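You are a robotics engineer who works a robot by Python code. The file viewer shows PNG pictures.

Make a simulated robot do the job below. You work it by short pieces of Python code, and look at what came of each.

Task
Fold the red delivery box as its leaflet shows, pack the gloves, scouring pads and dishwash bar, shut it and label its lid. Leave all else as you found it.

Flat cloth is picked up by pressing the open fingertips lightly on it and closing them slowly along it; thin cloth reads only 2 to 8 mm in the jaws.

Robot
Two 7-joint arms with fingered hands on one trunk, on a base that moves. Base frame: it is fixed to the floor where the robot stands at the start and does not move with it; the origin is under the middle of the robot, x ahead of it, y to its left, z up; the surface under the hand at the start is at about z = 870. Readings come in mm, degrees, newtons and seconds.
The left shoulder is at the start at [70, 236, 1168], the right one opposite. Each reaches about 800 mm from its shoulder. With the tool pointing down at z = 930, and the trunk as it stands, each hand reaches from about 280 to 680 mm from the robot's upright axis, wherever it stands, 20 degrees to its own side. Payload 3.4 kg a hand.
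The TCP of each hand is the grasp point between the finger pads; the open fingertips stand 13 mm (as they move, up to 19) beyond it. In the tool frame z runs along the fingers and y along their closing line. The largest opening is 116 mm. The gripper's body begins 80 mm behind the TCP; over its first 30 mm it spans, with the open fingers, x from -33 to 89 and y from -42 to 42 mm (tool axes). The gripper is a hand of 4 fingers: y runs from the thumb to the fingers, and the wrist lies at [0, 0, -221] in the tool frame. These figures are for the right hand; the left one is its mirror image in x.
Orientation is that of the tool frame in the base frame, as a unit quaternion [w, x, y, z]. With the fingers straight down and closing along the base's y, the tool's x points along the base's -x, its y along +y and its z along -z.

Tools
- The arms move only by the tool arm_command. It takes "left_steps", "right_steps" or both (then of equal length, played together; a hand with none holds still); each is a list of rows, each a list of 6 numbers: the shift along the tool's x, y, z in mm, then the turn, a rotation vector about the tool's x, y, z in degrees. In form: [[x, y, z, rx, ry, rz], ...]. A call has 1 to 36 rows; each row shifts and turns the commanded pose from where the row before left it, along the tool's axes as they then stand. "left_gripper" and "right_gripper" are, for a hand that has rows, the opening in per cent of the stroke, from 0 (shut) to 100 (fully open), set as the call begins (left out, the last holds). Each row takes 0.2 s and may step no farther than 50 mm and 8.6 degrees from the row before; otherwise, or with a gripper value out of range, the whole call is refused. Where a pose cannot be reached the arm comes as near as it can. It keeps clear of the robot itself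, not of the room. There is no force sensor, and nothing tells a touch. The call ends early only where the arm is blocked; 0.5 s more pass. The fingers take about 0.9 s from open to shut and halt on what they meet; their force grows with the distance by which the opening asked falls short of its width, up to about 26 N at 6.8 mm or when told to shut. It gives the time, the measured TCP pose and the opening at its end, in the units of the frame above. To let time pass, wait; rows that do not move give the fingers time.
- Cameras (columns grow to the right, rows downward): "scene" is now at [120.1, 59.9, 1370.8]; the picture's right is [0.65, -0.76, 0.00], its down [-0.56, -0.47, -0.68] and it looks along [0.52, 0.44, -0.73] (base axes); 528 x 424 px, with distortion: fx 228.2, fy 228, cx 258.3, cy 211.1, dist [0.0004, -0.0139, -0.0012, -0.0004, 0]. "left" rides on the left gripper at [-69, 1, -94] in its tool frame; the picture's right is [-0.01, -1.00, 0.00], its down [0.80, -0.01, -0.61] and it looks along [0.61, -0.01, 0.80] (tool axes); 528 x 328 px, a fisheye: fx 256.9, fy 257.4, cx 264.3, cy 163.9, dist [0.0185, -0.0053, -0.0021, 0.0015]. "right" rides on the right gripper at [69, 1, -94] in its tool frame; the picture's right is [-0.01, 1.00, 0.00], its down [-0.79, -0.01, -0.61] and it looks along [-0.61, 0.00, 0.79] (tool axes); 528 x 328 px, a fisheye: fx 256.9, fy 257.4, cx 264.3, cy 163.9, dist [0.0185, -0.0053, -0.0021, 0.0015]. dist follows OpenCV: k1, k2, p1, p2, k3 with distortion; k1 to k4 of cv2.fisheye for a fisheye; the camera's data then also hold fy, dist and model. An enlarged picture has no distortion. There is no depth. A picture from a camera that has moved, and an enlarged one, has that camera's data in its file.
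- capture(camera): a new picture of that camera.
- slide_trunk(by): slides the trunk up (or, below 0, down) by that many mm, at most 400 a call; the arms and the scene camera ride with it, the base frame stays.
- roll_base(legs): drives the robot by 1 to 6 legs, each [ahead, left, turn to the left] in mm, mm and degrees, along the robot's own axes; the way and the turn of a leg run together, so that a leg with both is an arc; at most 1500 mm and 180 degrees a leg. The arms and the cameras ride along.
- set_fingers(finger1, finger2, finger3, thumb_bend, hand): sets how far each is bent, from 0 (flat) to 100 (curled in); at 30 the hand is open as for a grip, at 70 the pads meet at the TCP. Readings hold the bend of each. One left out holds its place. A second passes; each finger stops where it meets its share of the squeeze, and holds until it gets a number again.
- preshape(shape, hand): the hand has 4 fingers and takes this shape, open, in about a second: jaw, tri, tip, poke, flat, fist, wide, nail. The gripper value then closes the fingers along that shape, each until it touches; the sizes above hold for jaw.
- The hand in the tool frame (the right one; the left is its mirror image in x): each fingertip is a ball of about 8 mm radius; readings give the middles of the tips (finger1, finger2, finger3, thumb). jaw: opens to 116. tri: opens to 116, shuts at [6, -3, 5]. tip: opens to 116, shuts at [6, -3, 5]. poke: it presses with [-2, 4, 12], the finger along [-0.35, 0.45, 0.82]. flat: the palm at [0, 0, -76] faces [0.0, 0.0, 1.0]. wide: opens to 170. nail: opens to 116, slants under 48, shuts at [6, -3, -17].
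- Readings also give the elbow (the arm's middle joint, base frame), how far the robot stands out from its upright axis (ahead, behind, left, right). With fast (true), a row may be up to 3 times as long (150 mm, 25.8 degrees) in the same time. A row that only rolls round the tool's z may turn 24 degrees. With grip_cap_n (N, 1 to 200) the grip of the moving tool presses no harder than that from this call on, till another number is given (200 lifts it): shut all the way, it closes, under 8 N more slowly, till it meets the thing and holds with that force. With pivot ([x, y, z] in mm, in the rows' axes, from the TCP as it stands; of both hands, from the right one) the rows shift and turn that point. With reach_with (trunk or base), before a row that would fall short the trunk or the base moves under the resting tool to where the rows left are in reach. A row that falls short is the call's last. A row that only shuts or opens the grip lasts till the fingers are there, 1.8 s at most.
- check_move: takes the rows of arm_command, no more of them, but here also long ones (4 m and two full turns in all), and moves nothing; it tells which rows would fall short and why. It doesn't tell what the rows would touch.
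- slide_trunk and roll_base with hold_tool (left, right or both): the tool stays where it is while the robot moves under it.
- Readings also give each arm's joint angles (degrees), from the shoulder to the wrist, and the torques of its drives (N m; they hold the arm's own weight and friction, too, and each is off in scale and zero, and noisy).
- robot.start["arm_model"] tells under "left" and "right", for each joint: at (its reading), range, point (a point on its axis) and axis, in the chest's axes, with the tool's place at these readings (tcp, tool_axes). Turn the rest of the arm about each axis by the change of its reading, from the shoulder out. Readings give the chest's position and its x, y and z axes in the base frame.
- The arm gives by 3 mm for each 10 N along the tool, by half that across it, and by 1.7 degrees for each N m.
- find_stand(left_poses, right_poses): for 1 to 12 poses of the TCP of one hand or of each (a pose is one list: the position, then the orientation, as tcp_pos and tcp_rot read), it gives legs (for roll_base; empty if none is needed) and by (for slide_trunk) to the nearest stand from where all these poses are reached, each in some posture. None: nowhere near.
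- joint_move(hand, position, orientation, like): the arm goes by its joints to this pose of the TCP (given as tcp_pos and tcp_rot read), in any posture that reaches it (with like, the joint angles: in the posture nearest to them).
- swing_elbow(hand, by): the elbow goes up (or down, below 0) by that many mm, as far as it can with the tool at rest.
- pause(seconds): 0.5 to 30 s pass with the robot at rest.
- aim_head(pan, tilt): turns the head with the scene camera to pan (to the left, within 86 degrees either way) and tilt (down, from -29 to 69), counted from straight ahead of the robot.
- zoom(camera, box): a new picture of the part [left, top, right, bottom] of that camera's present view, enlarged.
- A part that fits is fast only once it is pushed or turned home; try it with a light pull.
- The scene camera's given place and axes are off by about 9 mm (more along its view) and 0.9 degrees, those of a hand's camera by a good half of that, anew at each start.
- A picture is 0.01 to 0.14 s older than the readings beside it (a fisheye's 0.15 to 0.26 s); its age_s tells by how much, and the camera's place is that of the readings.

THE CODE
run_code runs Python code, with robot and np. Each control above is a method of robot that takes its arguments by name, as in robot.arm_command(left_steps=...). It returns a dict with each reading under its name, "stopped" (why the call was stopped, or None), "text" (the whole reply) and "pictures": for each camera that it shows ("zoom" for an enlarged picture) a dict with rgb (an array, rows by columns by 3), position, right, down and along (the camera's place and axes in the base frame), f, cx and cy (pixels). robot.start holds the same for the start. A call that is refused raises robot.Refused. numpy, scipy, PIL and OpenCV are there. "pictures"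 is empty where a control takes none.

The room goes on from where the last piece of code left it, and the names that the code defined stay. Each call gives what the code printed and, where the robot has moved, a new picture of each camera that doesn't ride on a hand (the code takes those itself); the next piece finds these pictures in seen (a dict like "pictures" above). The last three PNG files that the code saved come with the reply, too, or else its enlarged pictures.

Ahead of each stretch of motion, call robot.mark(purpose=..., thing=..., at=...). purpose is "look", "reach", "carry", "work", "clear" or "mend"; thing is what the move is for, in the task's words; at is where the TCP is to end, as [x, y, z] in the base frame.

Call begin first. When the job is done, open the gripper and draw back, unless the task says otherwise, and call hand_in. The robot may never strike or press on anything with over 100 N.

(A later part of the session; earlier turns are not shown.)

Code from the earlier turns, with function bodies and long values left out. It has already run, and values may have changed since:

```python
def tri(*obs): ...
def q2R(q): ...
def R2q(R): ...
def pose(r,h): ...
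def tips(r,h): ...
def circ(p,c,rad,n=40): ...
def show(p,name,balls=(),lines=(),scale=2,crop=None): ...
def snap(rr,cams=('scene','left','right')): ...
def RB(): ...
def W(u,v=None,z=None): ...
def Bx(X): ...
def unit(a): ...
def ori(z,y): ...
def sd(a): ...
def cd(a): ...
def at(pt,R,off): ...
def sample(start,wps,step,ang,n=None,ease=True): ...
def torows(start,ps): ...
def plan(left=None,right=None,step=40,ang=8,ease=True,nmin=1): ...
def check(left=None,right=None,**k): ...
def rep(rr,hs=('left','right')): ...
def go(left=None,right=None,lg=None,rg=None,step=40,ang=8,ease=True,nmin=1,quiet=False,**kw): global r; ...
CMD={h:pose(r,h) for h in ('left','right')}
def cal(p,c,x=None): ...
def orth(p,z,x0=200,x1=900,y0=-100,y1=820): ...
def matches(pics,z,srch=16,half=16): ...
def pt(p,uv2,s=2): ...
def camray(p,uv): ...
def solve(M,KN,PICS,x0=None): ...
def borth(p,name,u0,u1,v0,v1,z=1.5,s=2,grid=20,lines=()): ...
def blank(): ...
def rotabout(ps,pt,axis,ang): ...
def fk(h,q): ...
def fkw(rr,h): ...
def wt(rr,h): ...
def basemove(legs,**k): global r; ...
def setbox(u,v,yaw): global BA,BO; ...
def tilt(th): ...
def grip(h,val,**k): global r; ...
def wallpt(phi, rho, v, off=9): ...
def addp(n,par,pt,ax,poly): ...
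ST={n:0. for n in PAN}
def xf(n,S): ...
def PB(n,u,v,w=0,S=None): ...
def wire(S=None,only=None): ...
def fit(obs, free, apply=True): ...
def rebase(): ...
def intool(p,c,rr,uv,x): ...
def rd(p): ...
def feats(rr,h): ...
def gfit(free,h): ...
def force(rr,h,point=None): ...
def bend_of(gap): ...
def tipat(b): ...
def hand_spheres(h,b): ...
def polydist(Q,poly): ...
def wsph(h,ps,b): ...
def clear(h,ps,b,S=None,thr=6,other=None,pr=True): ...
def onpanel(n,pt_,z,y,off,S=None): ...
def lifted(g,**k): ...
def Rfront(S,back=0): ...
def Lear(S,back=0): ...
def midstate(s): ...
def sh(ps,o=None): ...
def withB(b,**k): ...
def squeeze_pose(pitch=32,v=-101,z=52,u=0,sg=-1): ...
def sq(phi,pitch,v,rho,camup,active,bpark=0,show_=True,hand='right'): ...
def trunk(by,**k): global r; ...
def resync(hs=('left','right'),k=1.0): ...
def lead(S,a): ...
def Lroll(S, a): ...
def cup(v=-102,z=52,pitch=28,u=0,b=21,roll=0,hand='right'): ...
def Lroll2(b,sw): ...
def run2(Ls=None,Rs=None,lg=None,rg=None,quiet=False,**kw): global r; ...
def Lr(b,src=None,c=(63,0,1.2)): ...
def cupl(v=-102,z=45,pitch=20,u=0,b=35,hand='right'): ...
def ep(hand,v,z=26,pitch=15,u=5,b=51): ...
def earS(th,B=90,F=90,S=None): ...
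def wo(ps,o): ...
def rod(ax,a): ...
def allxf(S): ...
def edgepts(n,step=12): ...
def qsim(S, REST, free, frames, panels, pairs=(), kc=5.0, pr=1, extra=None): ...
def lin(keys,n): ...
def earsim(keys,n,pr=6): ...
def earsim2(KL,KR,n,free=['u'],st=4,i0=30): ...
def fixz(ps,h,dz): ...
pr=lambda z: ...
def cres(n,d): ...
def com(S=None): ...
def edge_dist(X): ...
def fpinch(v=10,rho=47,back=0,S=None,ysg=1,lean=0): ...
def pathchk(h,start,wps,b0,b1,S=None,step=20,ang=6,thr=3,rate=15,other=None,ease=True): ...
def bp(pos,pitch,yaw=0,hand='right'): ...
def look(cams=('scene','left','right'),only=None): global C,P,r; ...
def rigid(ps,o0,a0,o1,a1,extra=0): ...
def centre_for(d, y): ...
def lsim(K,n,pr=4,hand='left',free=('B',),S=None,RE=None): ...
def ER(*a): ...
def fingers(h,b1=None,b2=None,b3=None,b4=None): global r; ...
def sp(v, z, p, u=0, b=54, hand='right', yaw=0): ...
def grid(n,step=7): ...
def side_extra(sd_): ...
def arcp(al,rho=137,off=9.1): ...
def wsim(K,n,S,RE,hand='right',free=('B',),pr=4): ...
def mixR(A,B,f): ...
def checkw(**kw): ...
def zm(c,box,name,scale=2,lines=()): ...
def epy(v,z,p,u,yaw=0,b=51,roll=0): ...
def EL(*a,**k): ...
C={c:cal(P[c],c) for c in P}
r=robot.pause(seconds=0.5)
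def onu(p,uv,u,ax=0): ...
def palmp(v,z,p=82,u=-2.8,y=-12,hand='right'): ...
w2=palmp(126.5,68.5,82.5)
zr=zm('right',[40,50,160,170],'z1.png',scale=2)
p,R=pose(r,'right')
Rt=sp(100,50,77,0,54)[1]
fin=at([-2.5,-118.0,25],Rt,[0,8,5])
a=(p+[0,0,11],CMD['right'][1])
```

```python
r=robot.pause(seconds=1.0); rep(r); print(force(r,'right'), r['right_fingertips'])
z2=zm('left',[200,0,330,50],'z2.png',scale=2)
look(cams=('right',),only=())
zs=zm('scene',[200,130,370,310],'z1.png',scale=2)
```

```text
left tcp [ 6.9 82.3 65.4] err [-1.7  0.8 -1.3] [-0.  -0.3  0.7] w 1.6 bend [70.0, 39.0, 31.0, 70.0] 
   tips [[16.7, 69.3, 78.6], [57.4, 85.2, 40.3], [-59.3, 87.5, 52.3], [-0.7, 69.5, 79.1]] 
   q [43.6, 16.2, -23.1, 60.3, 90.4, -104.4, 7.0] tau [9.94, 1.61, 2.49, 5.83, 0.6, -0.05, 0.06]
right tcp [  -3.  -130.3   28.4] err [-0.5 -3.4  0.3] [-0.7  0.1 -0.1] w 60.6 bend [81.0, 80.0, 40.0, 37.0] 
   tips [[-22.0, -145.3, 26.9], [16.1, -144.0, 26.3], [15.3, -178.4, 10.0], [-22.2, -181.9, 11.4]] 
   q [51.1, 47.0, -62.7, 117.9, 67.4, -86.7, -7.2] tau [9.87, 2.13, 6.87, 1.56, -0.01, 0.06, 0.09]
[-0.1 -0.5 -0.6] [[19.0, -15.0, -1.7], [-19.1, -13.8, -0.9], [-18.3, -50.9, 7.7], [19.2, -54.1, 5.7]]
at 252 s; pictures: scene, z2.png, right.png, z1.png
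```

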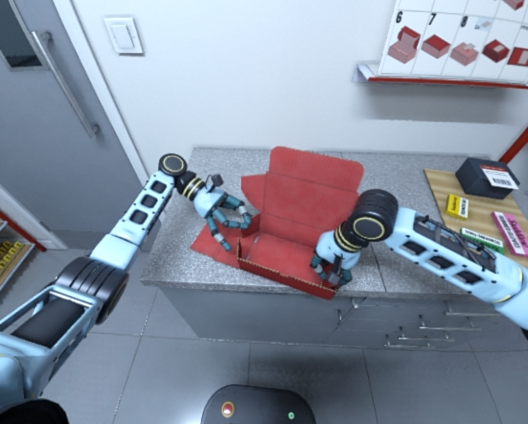

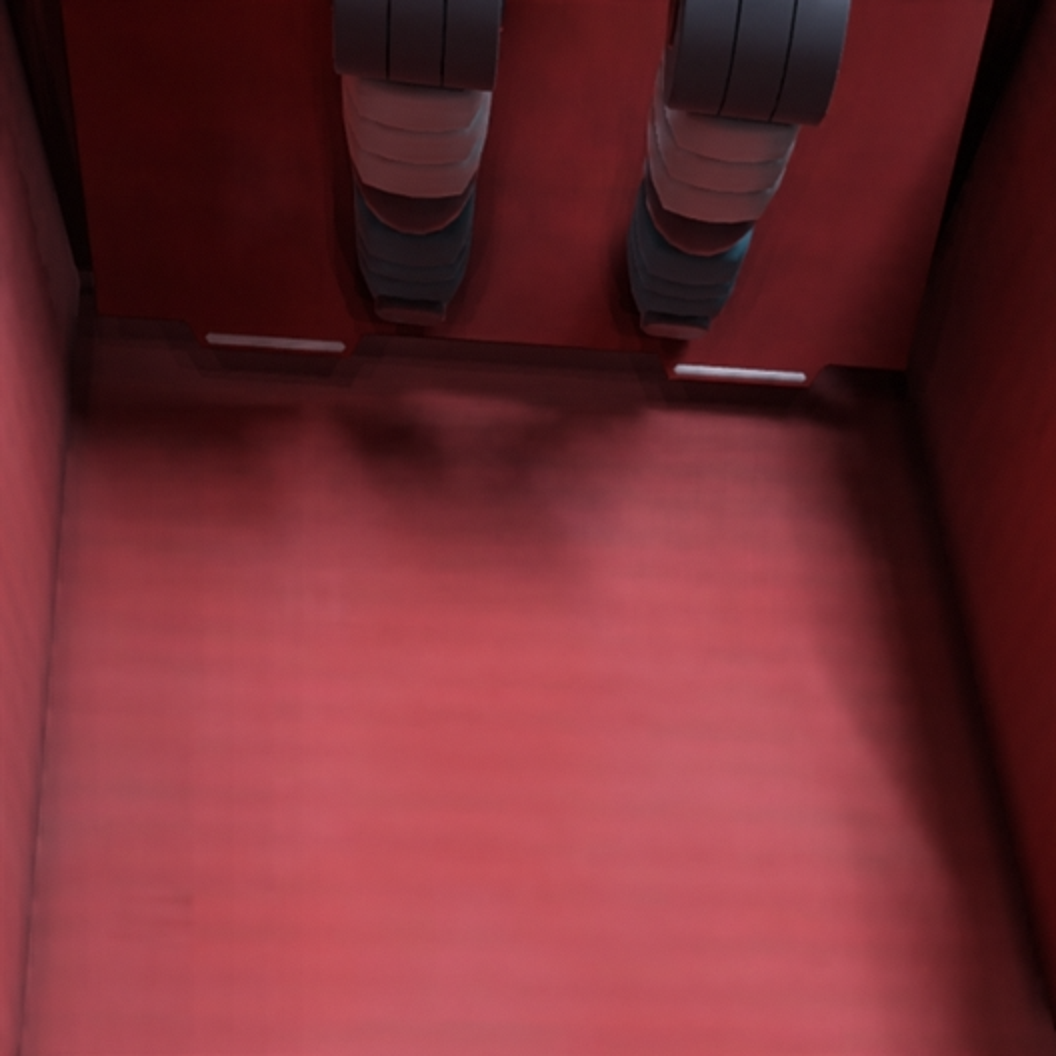

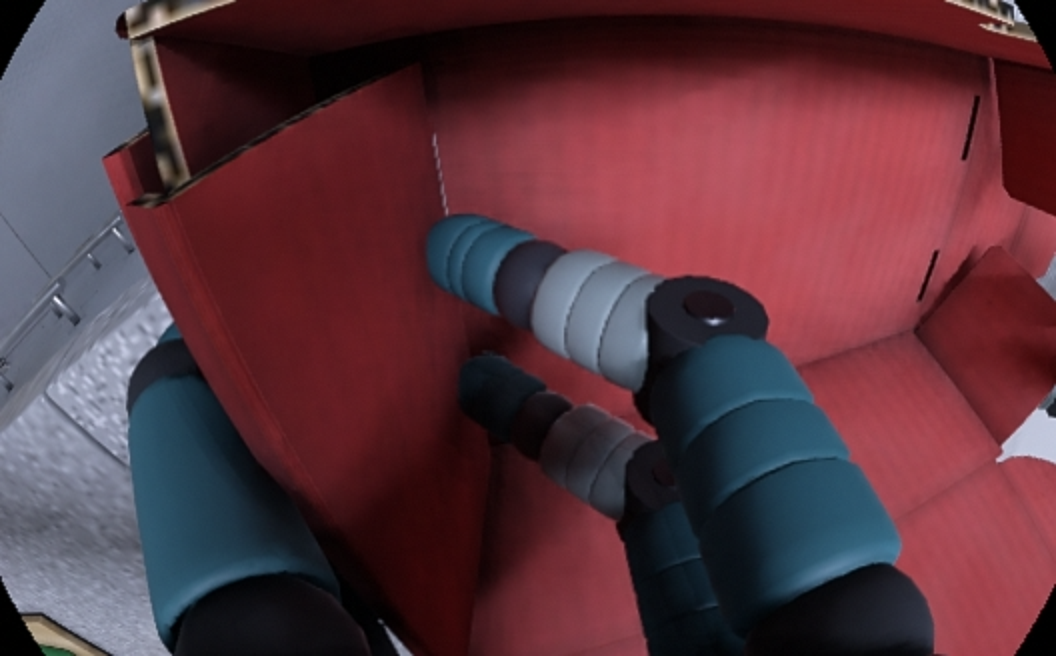

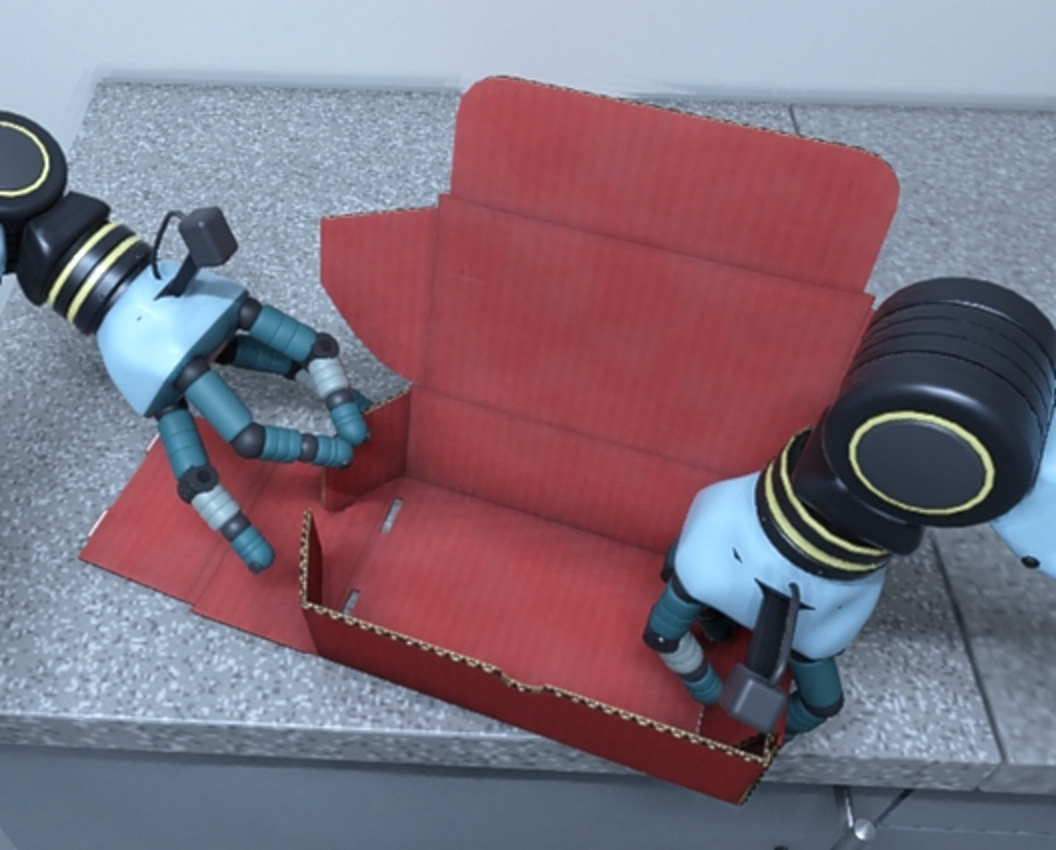

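```python
ST.update(v=-55,F=79,B=77,iR=120,oR=91,sR=50)
cr=C['right']
obs=[(zs,(303,603),2,'F',-135,110),(zs,(768,758),2,'F',-135,-110),(zs,(742,803),2,'base',-63,-113),(zs,(440,195),2,'lid',259,102),(zs,(322,217),2,'fL',229,164),(zs,(80,556),2,'iL',-58,263),(zs,(193,612),2,'oL',-64,185.5),(zs,(317,652),2,'base',-63,113),(zs,(500,668),2,'F',-135,11),(zs,(546,688),2,'F',-135,-11),(zs,(872,297),2,'lid',259,-102),(zs,(407,477),2,'base',63,111),
     (cr,(113,156),2,'oR',-64,-185.5),(cr,(160,203),2,'iR',-60,-192),(cr,(420,64),2,'iR',-58,-263),(cr,(137,28),2,'F',-135,-110),(zs,(309,512),2,'eFL',-118,169)]
fit(obs,['u','v','yaw','B','F','lid','oR','iR','eFL','roll','z'])
look(cams=('scene','left','right'))
print([round(edge_dist(PB('base',a,b)),1) for a,b in ((-63,-113),(63,-113),(-63,113))], edge_dist(com()))
```

```text
{'u': -3.8, 'v': -58.8, 'yaw': 3.9, 'B': 77.9, 'F': 81.9, 'lid': 3.3, 'oR': 88.9, 'iR': 111.5, 'eFL': 67.1, 'roll': -1.1, 'z': 1.1} res [0.4 0.7 1.  0.7 2.4 1.1 2.  0.7 0.8 1.2 1.4 2.3 0.2 0.5 1.1 0.4 0.9]
[-28.0, 91.9, 41.5] 96.70811001996154
at 252 s; pictures: scene.png, left.png, right.png
```

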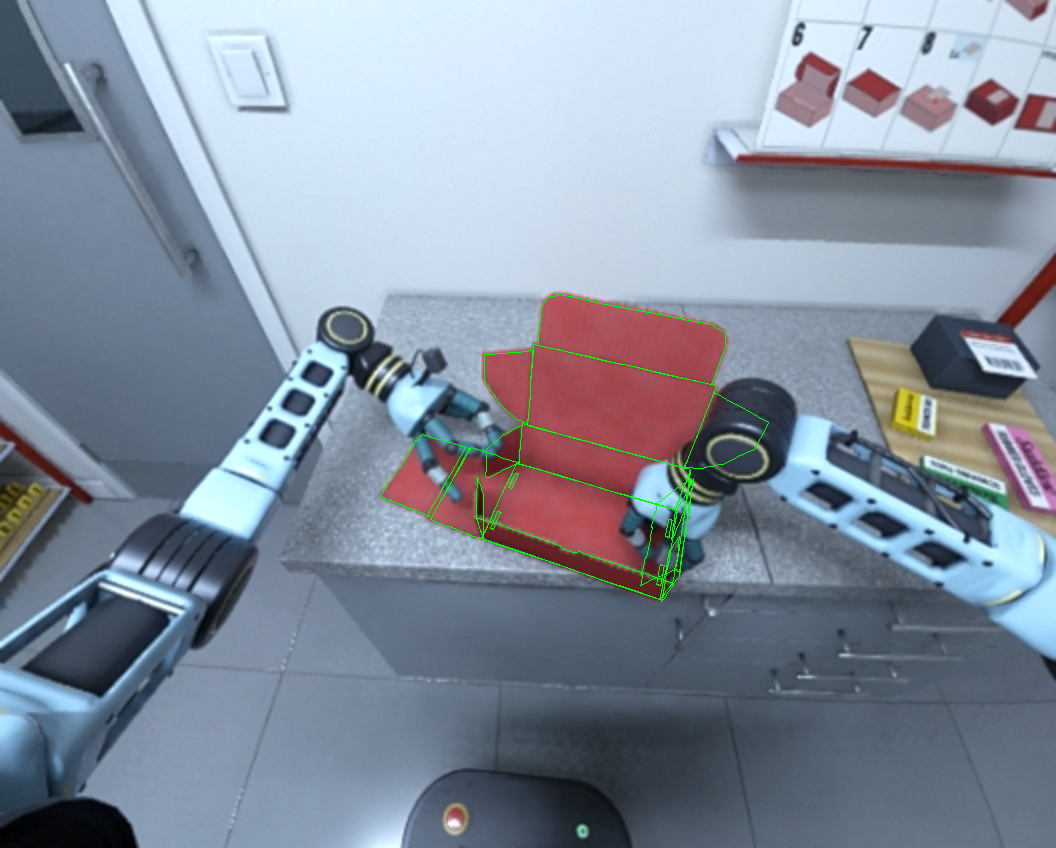

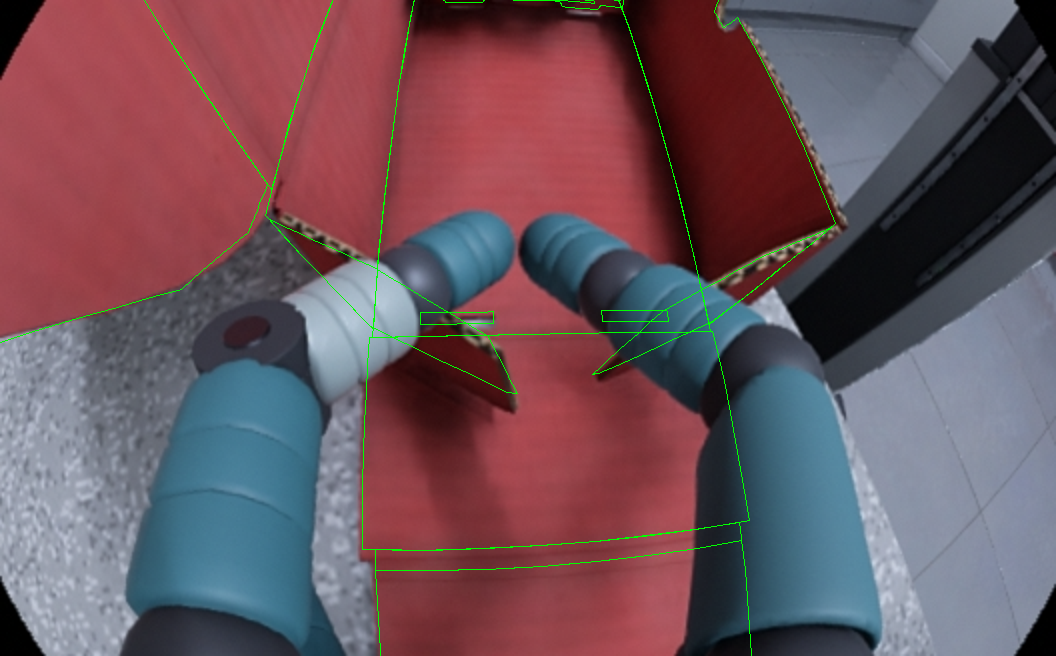

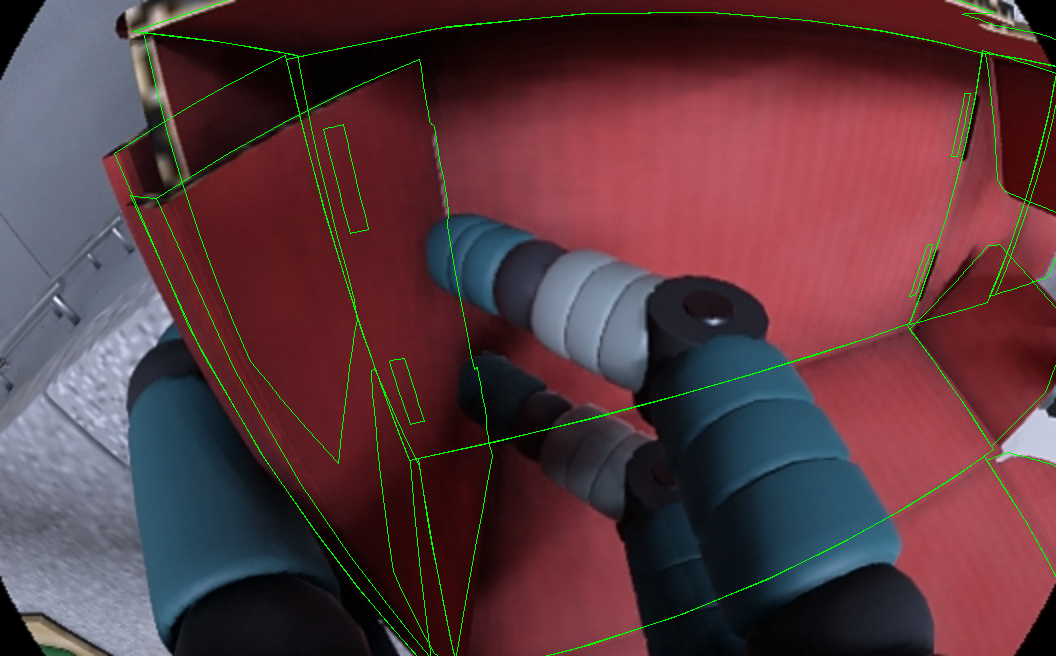

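```python
tgt=wo(CMD['left'],RB()@np.array([-15,0,0.]))
robot.mark(purpose='mend',thing='red delivery box',at=tgt[0].tolist())
fingers('left',None,4,2,None)
go(left=[tgt],step=8,ease=False)
fingers('right',75,75,56,56); print(force(r,'right'), r['right_fingertips'])
look(cams=('scene','left','right'),only=())
```

```text
t 254.1 None
left tcp [ 5.4 82.1 65.1] err [-3.2  0.6 -1.6] [-0.  -0.3  0.7] w 1.6 bend [70.0, 1.0, 2.0, 70.0] 
   tips [[15.2, 69.2, 78.3], [94.9, 99.2, 44.9], [-85.6, 100.0, 61.3], [-2.2, 69.4, 78.8]] 
   q [43.1, 16.4, -23.0, 61.3, 90.5, -104.3, 7.5] tau [9.32, 1.61, 2.75, 5.82, 0.61, -0.07, 0.05]
t 255.1 rows 2
left tcp [-9.4 81.5 65.8] err [-3.  -0.  -0.9] [ 0.1 -0.3  0.6] w 1.6 bend [70.0, 0.0, 2.0, 70.0] 
   tips [[0.4, 68.5, 78.9], [80.1, 98.6, 45.6], [-100.4, 99.4, 62.1], [-17.0, 68.7, 79.5]] 
   q [39.5, 18.3, -21.9, 67.3, 91.4, -104.5, 9.6] tau [9.21, 2.54, 2.93, 5.57, 0.66, -0.08, 0.06]
t 256.1 None
right tcp [  -2.9 -130.1   28.1] err [-0.4 -3.1  0. ] [-1.1 -0.   0.2] w 25.9 bend [71.0, 71.0, 46.0, 49.0] 
   tips [[-22.5, -124.8, 24.5], [16.4, -123.9, 24.5], [16.3, -170.7, 12.6], [-21.6, -163.8, 17.9]] 
   q [51.2, 46.8, -62.9, 117.8, 67.3, -87.0, -7.2] tau [9.63, 2.32, 7.33, 1.95, -0.07, 0.21, 0.13]
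[0.1 0.  0. ] [[19.6, 4.5, 4.6], [-19.3, 5.2, 4.8], [-19.1, -43.0, 6.8], [18.8, -35.1, 3.0]]
at 256 s; pictures: scene, scene.png, left.png, right.png
```

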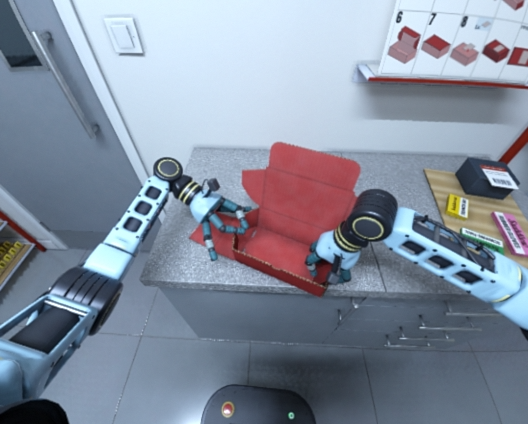

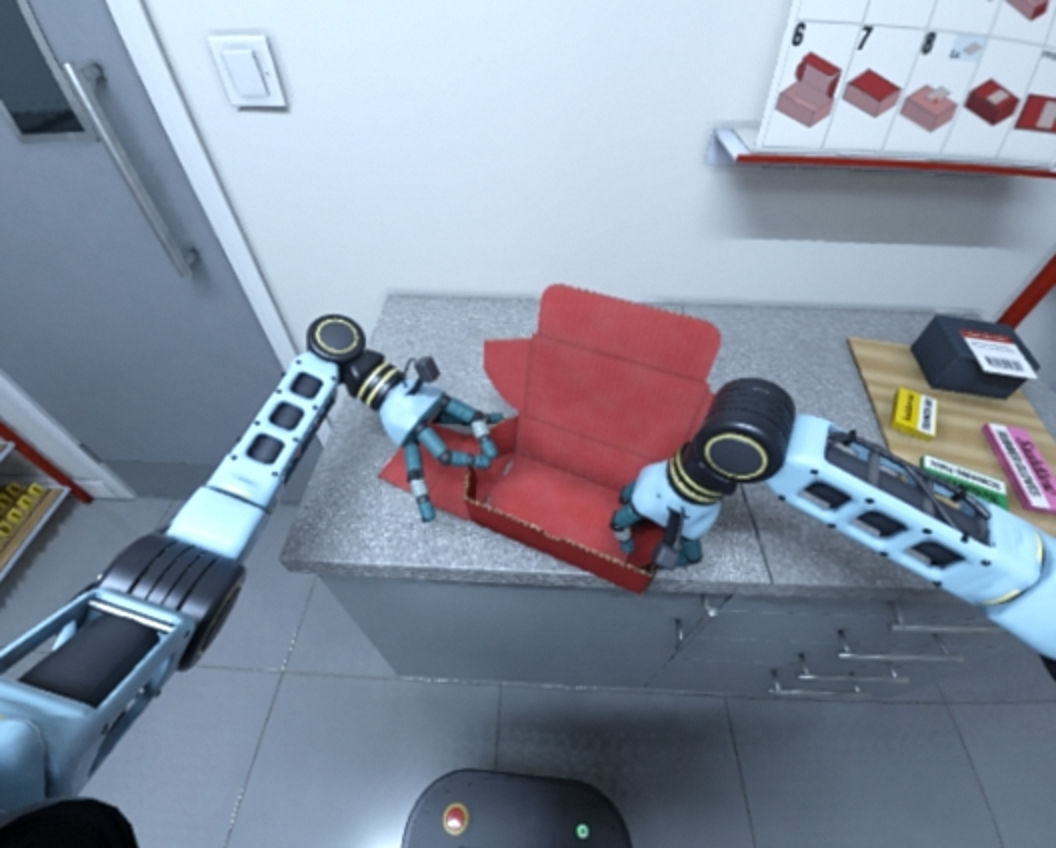

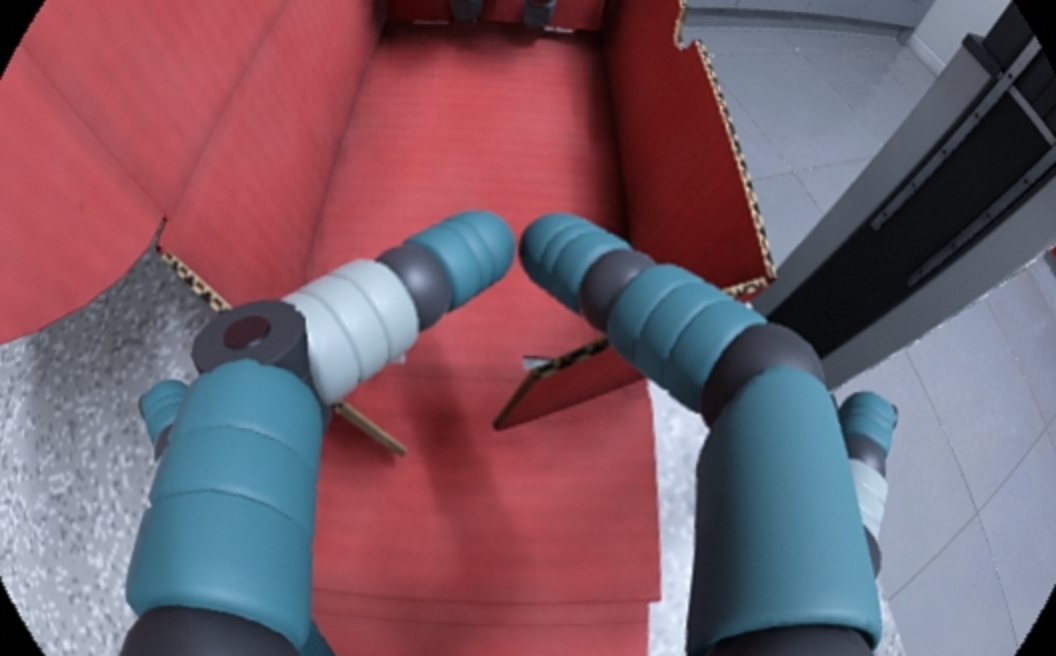

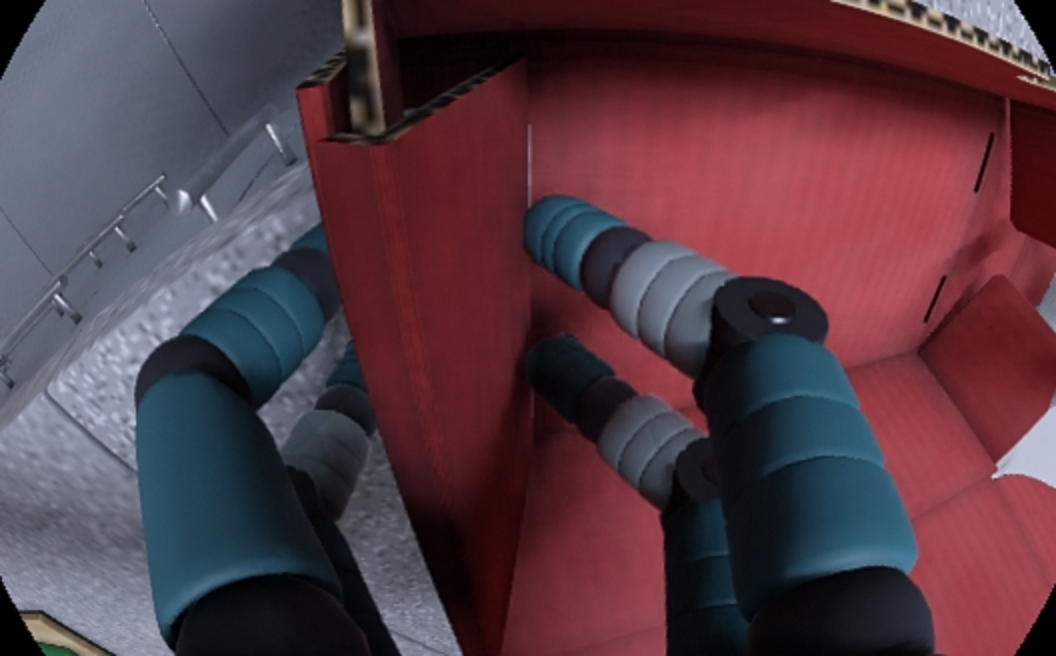

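```python
robot.mark(purpose='work',thing='right side wall of the box',at=pose(r,'right')[0].tolist())
fingers('right',None,None,64,64); print(force(r,'right'), r['right_fingertips'])
r=robot.pause(seconds=1.0); rep(r,['right'])
look(cams=('left','right'),only=())
zs=zm('scene',[200,130,370,310],'z1.png',scale=2)
```

```text
t 257.8 None
right tcp [  -2.7 -128.2   27.4] err [-0.2 -1.2 -0.7] [-1.1  0.1  0.2] w 19.6 bend [70.0, 71.0, 54.0, 58.0] 
   tips [[-21.9, -120.1, 22.5], [16.5, -123.4, 21.7], [16.0, -156.7, 14.0], [-21.8, -154.3, 15.8]] 
   q [51.3, 46.6, -62.9, 117.7, 67.3, -87.2, -7.0] tau [10.32, 2.2, 7.34, 1.85, -0.03, 0.26, 0.16]
[0.1 0.1 0.5] [[19.2, 6.9, 6.5], [-19.2, 3.4, 6.5], [-18.6, -30.8, 7.2], [19.2, -27.9, 6.0]]
right tcp [  -2.7 -128.1   27.5] err [-0.2 -1.1 -0.6] [-1.1  0.1  0.2] w 19.6 bend [70.0, 71.0, 54.0, 58.0] 
   tips [[-21.9, -120.0, 22.6], [16.5, -123.3, 21.8], [16.0, -156.7, 14.1], [-21.9, -154.4, 15.7]] 
   q [51.3, 46.6, -62.9, 117.7, 67.3, -87.2, -7.0] tau [9.76, 2.68, 7.35, 2.03, -0.03, 0.28, 0.12]
at 259 s; pictures: scene, left.png, right.png, z1.png
```

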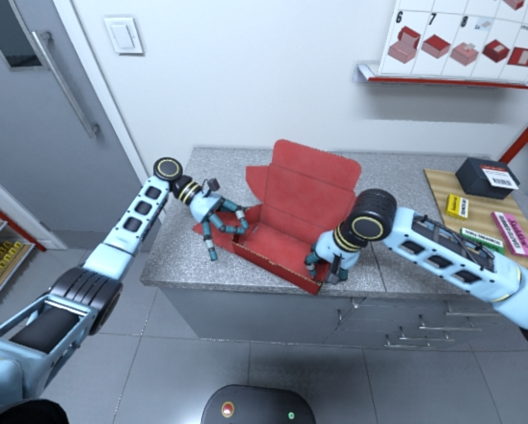

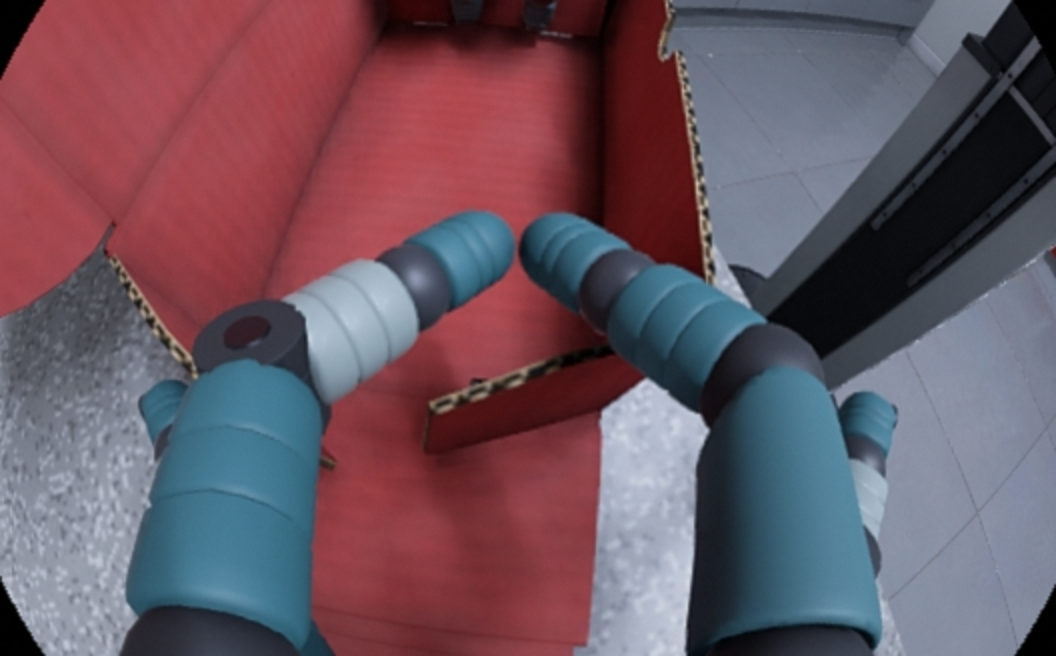

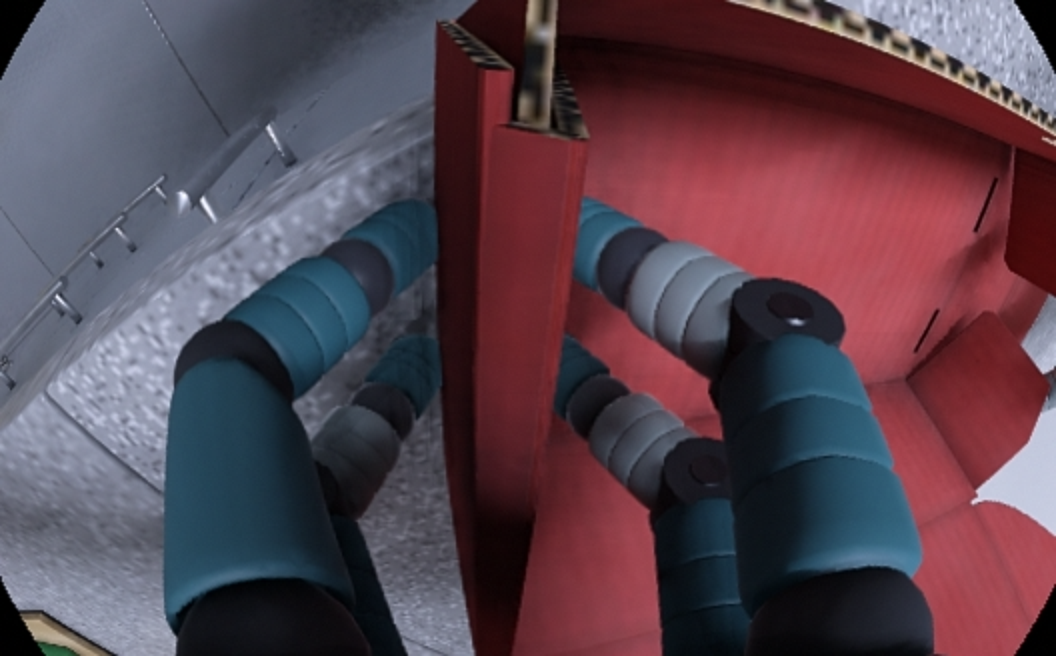

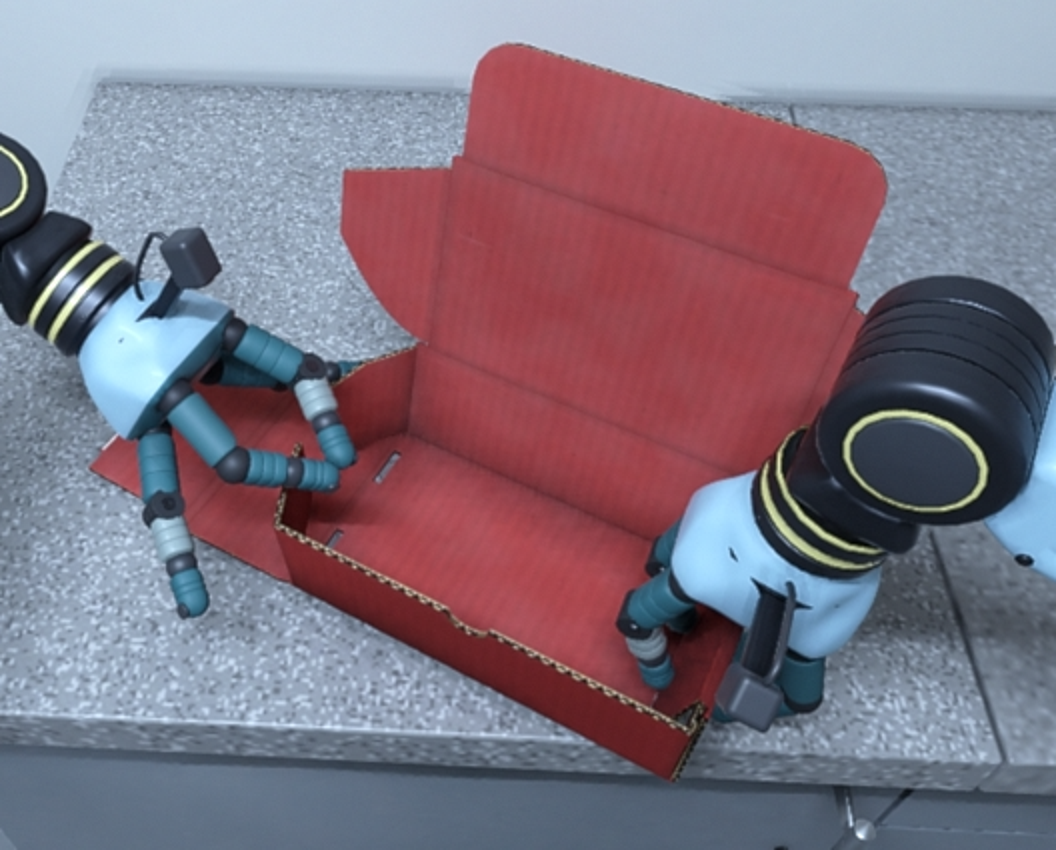

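```python
ST.update(v=-35,yaw=-7,u=12)
cr=C['right']
obs=[(zs,(278,523),2,'F',-135,110),(zs,(692,735),2,'F',-135,-110),(zs,(673,782),2,'base',-63,-113),(zs,(454,157),2,'lid',259,102),(zs,(344,171),2,'fL',229,164),(zs,(90,467),2,'iL',-58,263),(zs,(291,581),2,'base',-63,113),(zs,(450,612),2,'F',-135,11),(zs,(490,632),2,'F',-135,-11),(zs,(855,292),2,'lid',259,-102),(zs,(407,434),2,'base',63,111),
     (cr,(495,68),2,'oR',-64,-185.5),(cr,(575,138),2,'iR',-60,-192),(cr,(445,22),2,'oR',-64,-113),(C['left'],(110,252),2,'B',135,110),(C['left'],(588,645),2,'oL',-64,185.5),(C['left'],(602,410),2,'oL',-64,113),(C['left'],(430,408),2,'eFL',-118,169),(C['left'],(333,463),2,'eBL',70,169)]
fit(obs,['u','v','yaw','B','F','lid','oR','sR','eFL','eBL','roll','z'])
ST['iR']=170-ST['sR']
look(cams=('scene','left','right'))
```

```text
{'u': 10.9, 'v': -35.5, 'yaw': -4.7, 'B': 80.8, 'F': 82.9, 'lid': -1.6, 'oR': 90.8, 'sR': 39.8, 'eFL': 66.8, 'eBL': 56.0, 'roll': -0.3, 'z': 0.8} res [1.9 1.7 2.1 0.7 1.  2.6 1.4 0.4 0.3 0.4 2.3 1.6 2.1 1.8 0.4 4.5 2.5 0.1
 0.7]
at 259 s; pictures: scene.png, left.png, right.png
```

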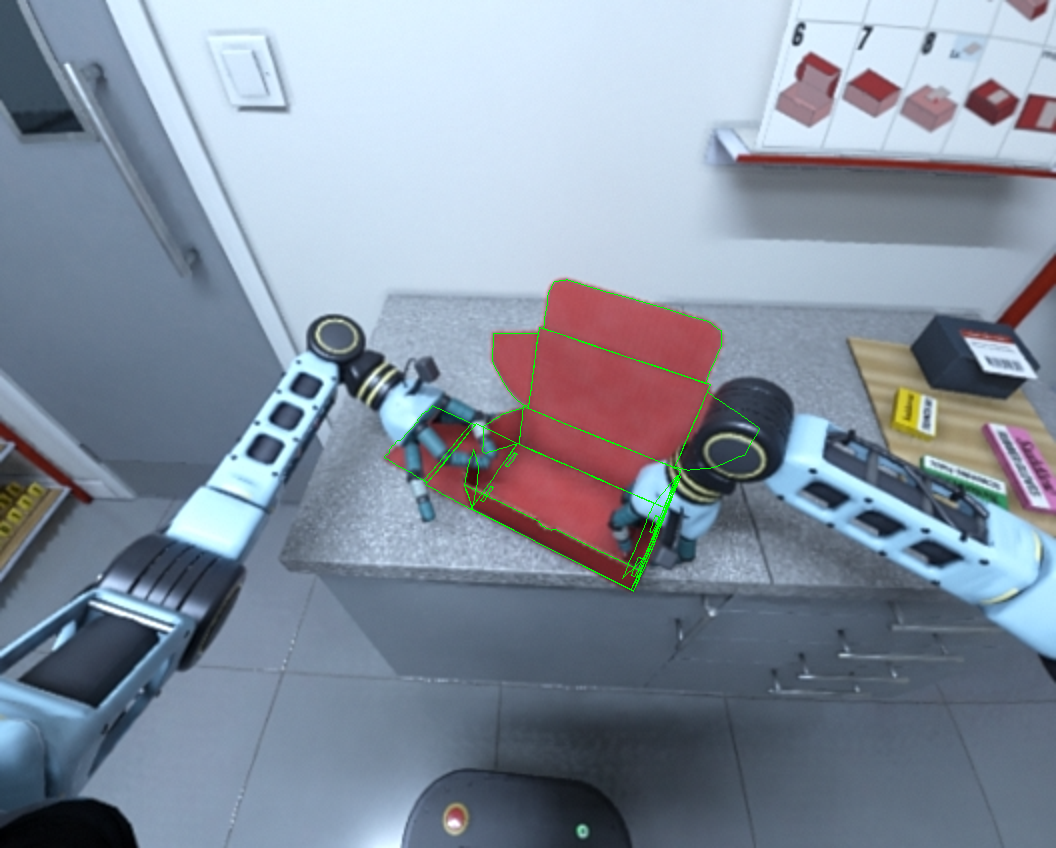

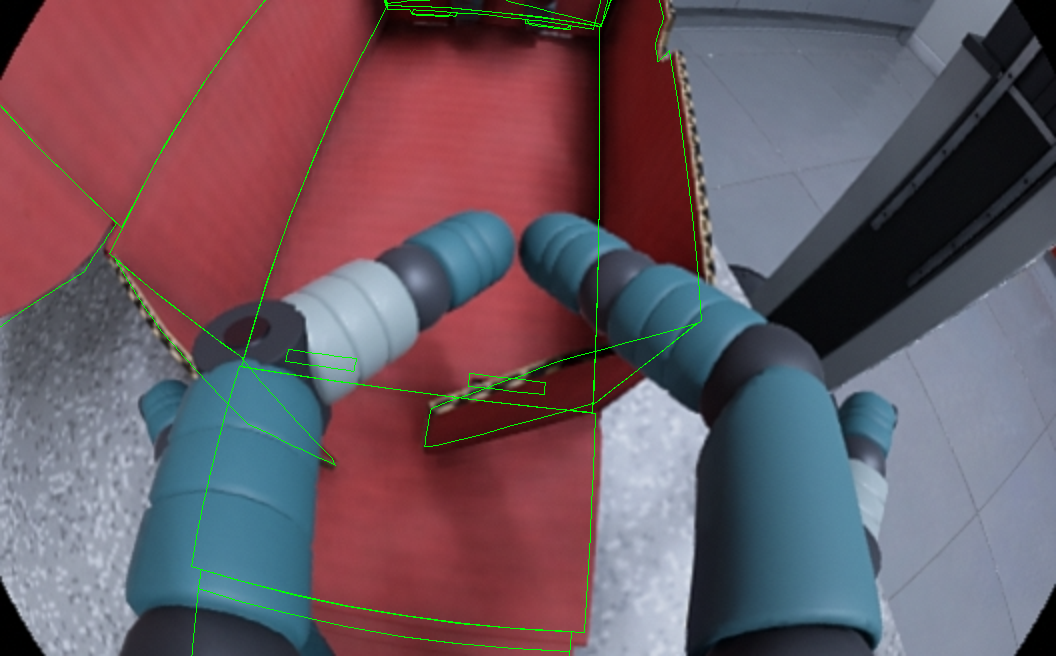

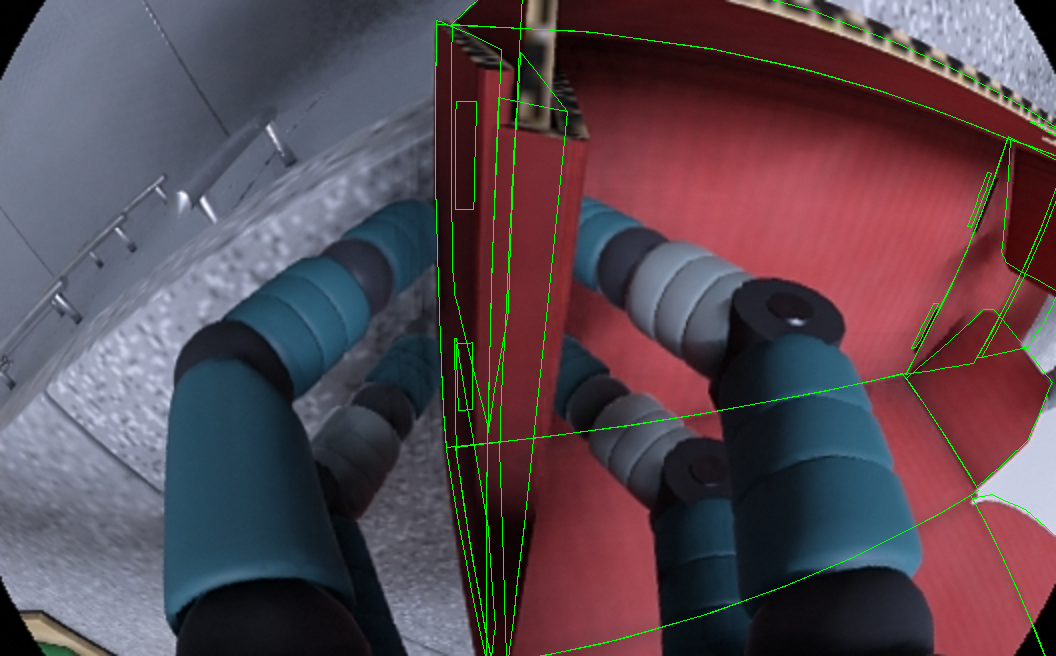

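```python
o0=W(0,-140,0)[:2]; o1=W(0,-124,0)[:2]
tR=rigid(CMD['right'],o0,0,o1,6.5)
tL=wo(CMD['left'],RB()@np.array([3,-5,-2.]))
check(left=[tL],right=[tR],step=8,ang=2.5,ease=False)
robot.mark(purpose='mend',thing='red delivery box',at=tR[0].tolist())
go(left=[tL],right=[tR],step=8,ang=2,ease=False)
look(cams=('scene','left','right'),only=())
```

```text
3 rows: every row is in reach
left fingertips at the last pose, as now bent (base frame): [[367.0, 507.0, 949.0], [452.0, 517.0, 915.0], [278.0, 563.0, 931.0], [351.0, 512.0, 949.0]]
right fingertips at the last pose, as now bent (base frame): [[299.0, 349.0, 893.0], [337.0, 340.0, 891.0], [332.0, 307.0, 884.0], [295.0, 316.0, 886.0]]
t 260.0 rows 4
left tcp [-6.4 77.7 64. ] err [-3.   1.1 -0.7] [-0.1 -0.2  0.4] w 1.6 bend [70.0, 0.0, 2.0, 70.0] 
   tips [[3.4, 64.7, 77.2], [83.2, 94.4, 43.7], [-97.3, 95.9, 60.3], [-14.0, 64.9, 77.7]] 
   q [39.7, 17.6, -22.3, 66.7, 91.0, -104.0, 9.5] tau [9.35, 1.03, 2.56, 5.96, 0.56, 0.04, 0.01]
right tcp [  -3.3 -113.5   27. ] err [ 0.6 -2.2 -1.1] [-1.2  0.4 -0.3] w 19.5 bend [70.0, 71.0, 54.0, 58.0] 
   tips [[-23.4, -107.5, 22.2], [15.2, -106.7, 21.2], [18.1, -140.0, 13.5], [-19.8, -141.8, 15.4]] 
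   q [52.6, 43.4, -63.8, 114.7, 68.4, -87.8, -12.9] tau [10.59, 1.76, 7.26, 1.85, 0.05, 0.37, 0.09]
at 260 s; pictures: scene, scene.png, left.png, right.png
```

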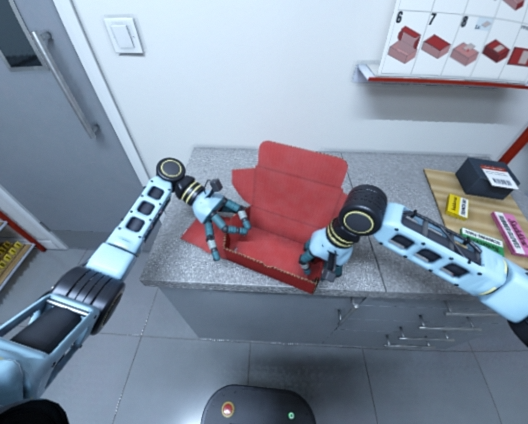

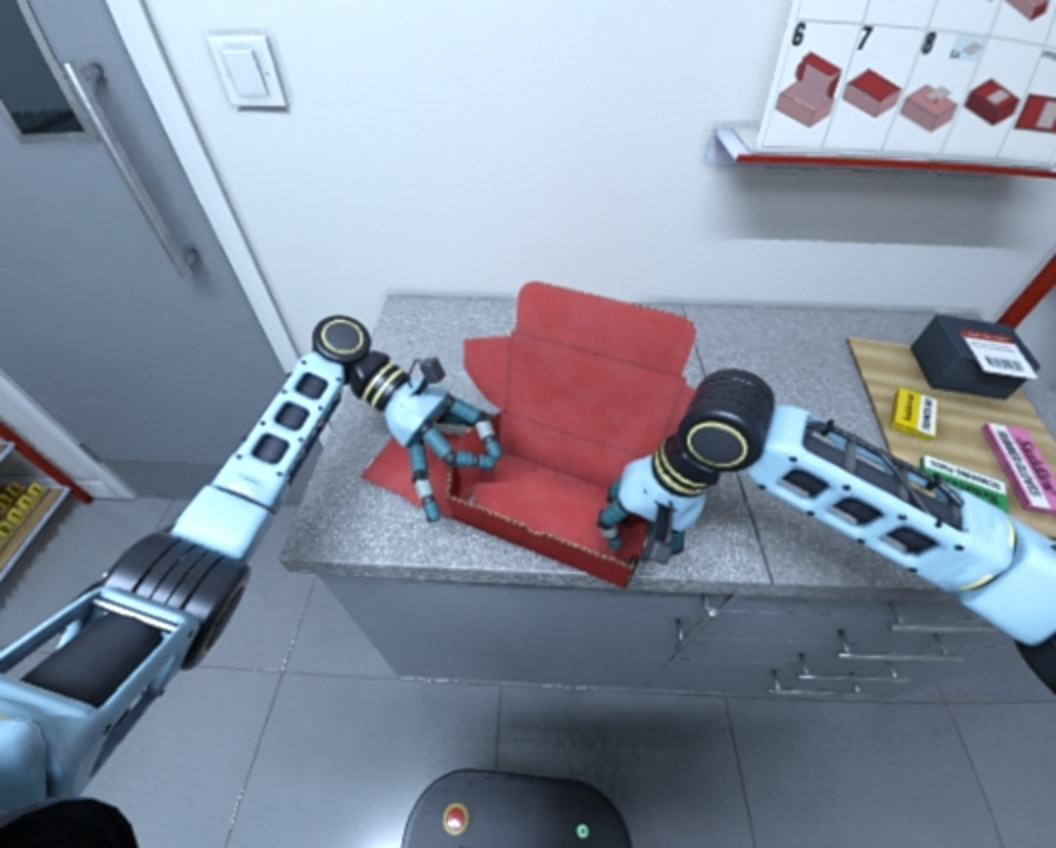

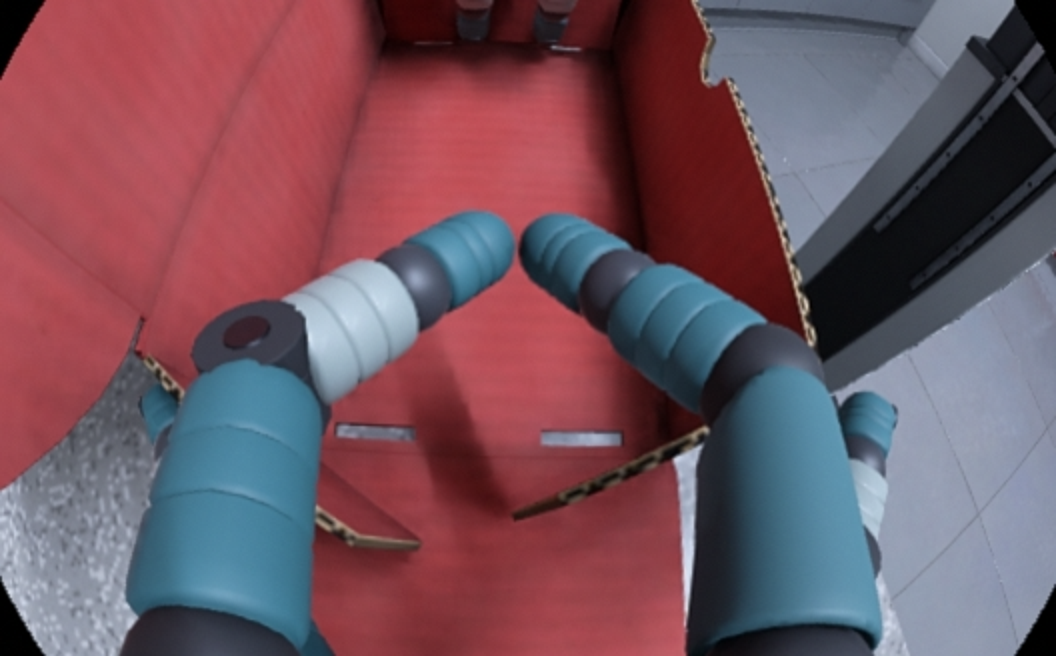

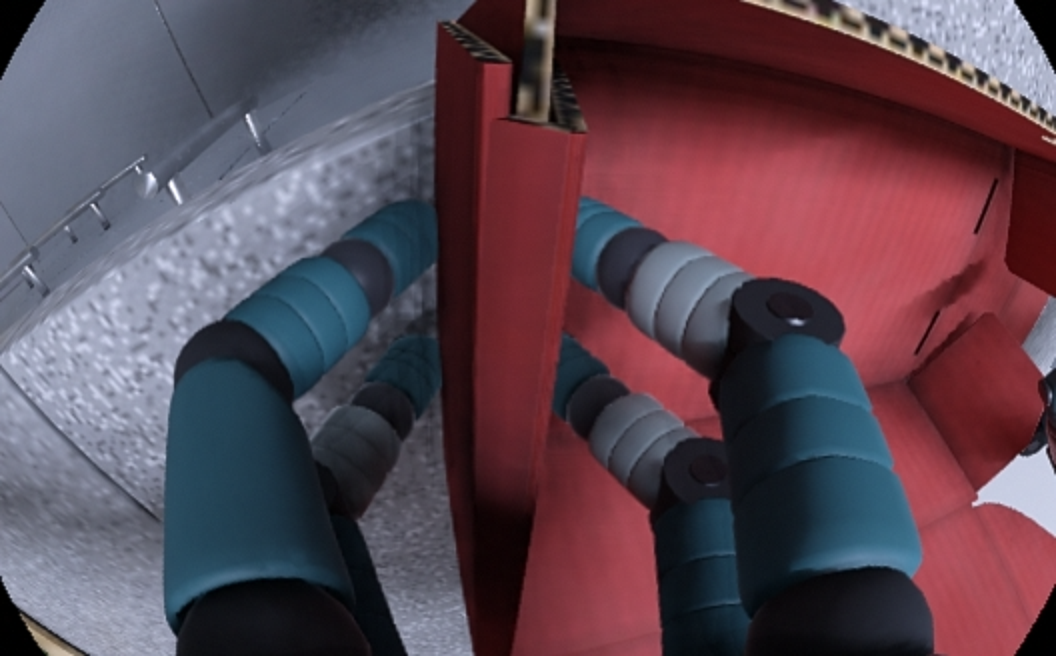

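```python
robot.mark(purpose='work',thing='front and back walls of the box',at=pose(r,'left')[0].tolist())
fingers('left',None,34,34,None)
r=robot.pause(seconds=1.5); rep(r)
z2=zm('left',[190,0,320,50],'z2.png',scale=2)
look(cams=('left','right'),only=())
```

```text
t 261.2 None
left tcp [-8.  78.4 64.3] err [-4.6  1.8 -0.4] [-0.  -0.3  0.7] w 1.6 bend [70.0, 8.0, 21.0, 70.0] 
   tips [[1.8, 65.4, 77.5], [75.5, 91.8, 43.0], [-83.0, 87.1, 53.2], [-15.6, 65.6, 78.0]] 
   q [39.9, 17.7, -22.3, 66.6, 91.0, -104.2, 9.4] tau [9.22, -1.17, 1.56, 5.74, 0.74, 0.09, 0.07]
left tcp [-8.  78.4 64.3] err [-4.6  1.8 -0.4] [-0.  -0.3  0.7] w 1.6 bend [70.0, 8.0, 21.0, 70.0] 
   tips [[1.8, 65.4, 77.5], [75.5, 91.8, 43.0], [-83.0, 87.1, 53.2], [-15.6, 65.6, 78.0]] 
   q [39.9, 17.7, -22.3, 66.6, 91.0, -104.2, 9.4] tau [9.19, -0.05, 1.76, 5.85, 0.8, 0.08, 0.06]
right tcp [  -3.3 -113.7   26.7] err [ 0.7 -2.5 -1.4] [-1.2  0.4 -0.3] w 19.5 bend [70.0, 72.0, 54.0, 58.0] 
   tips [[-23.3, -107.8, 21.9], [14.6, -107.5, 20.9], [18.2, -140.2, 13.2], [-19.1, -141.7, 15.1]] 
   q [52.6, 43.4, -63.8, 114.7, 68.4, -87.8, -13.0] tau [10.54, 1.01, 7.86, 2.44, 0.16, 0.93, 0.15]
at 263 s; pictures: scene, z2.png, left.png, right.png
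```

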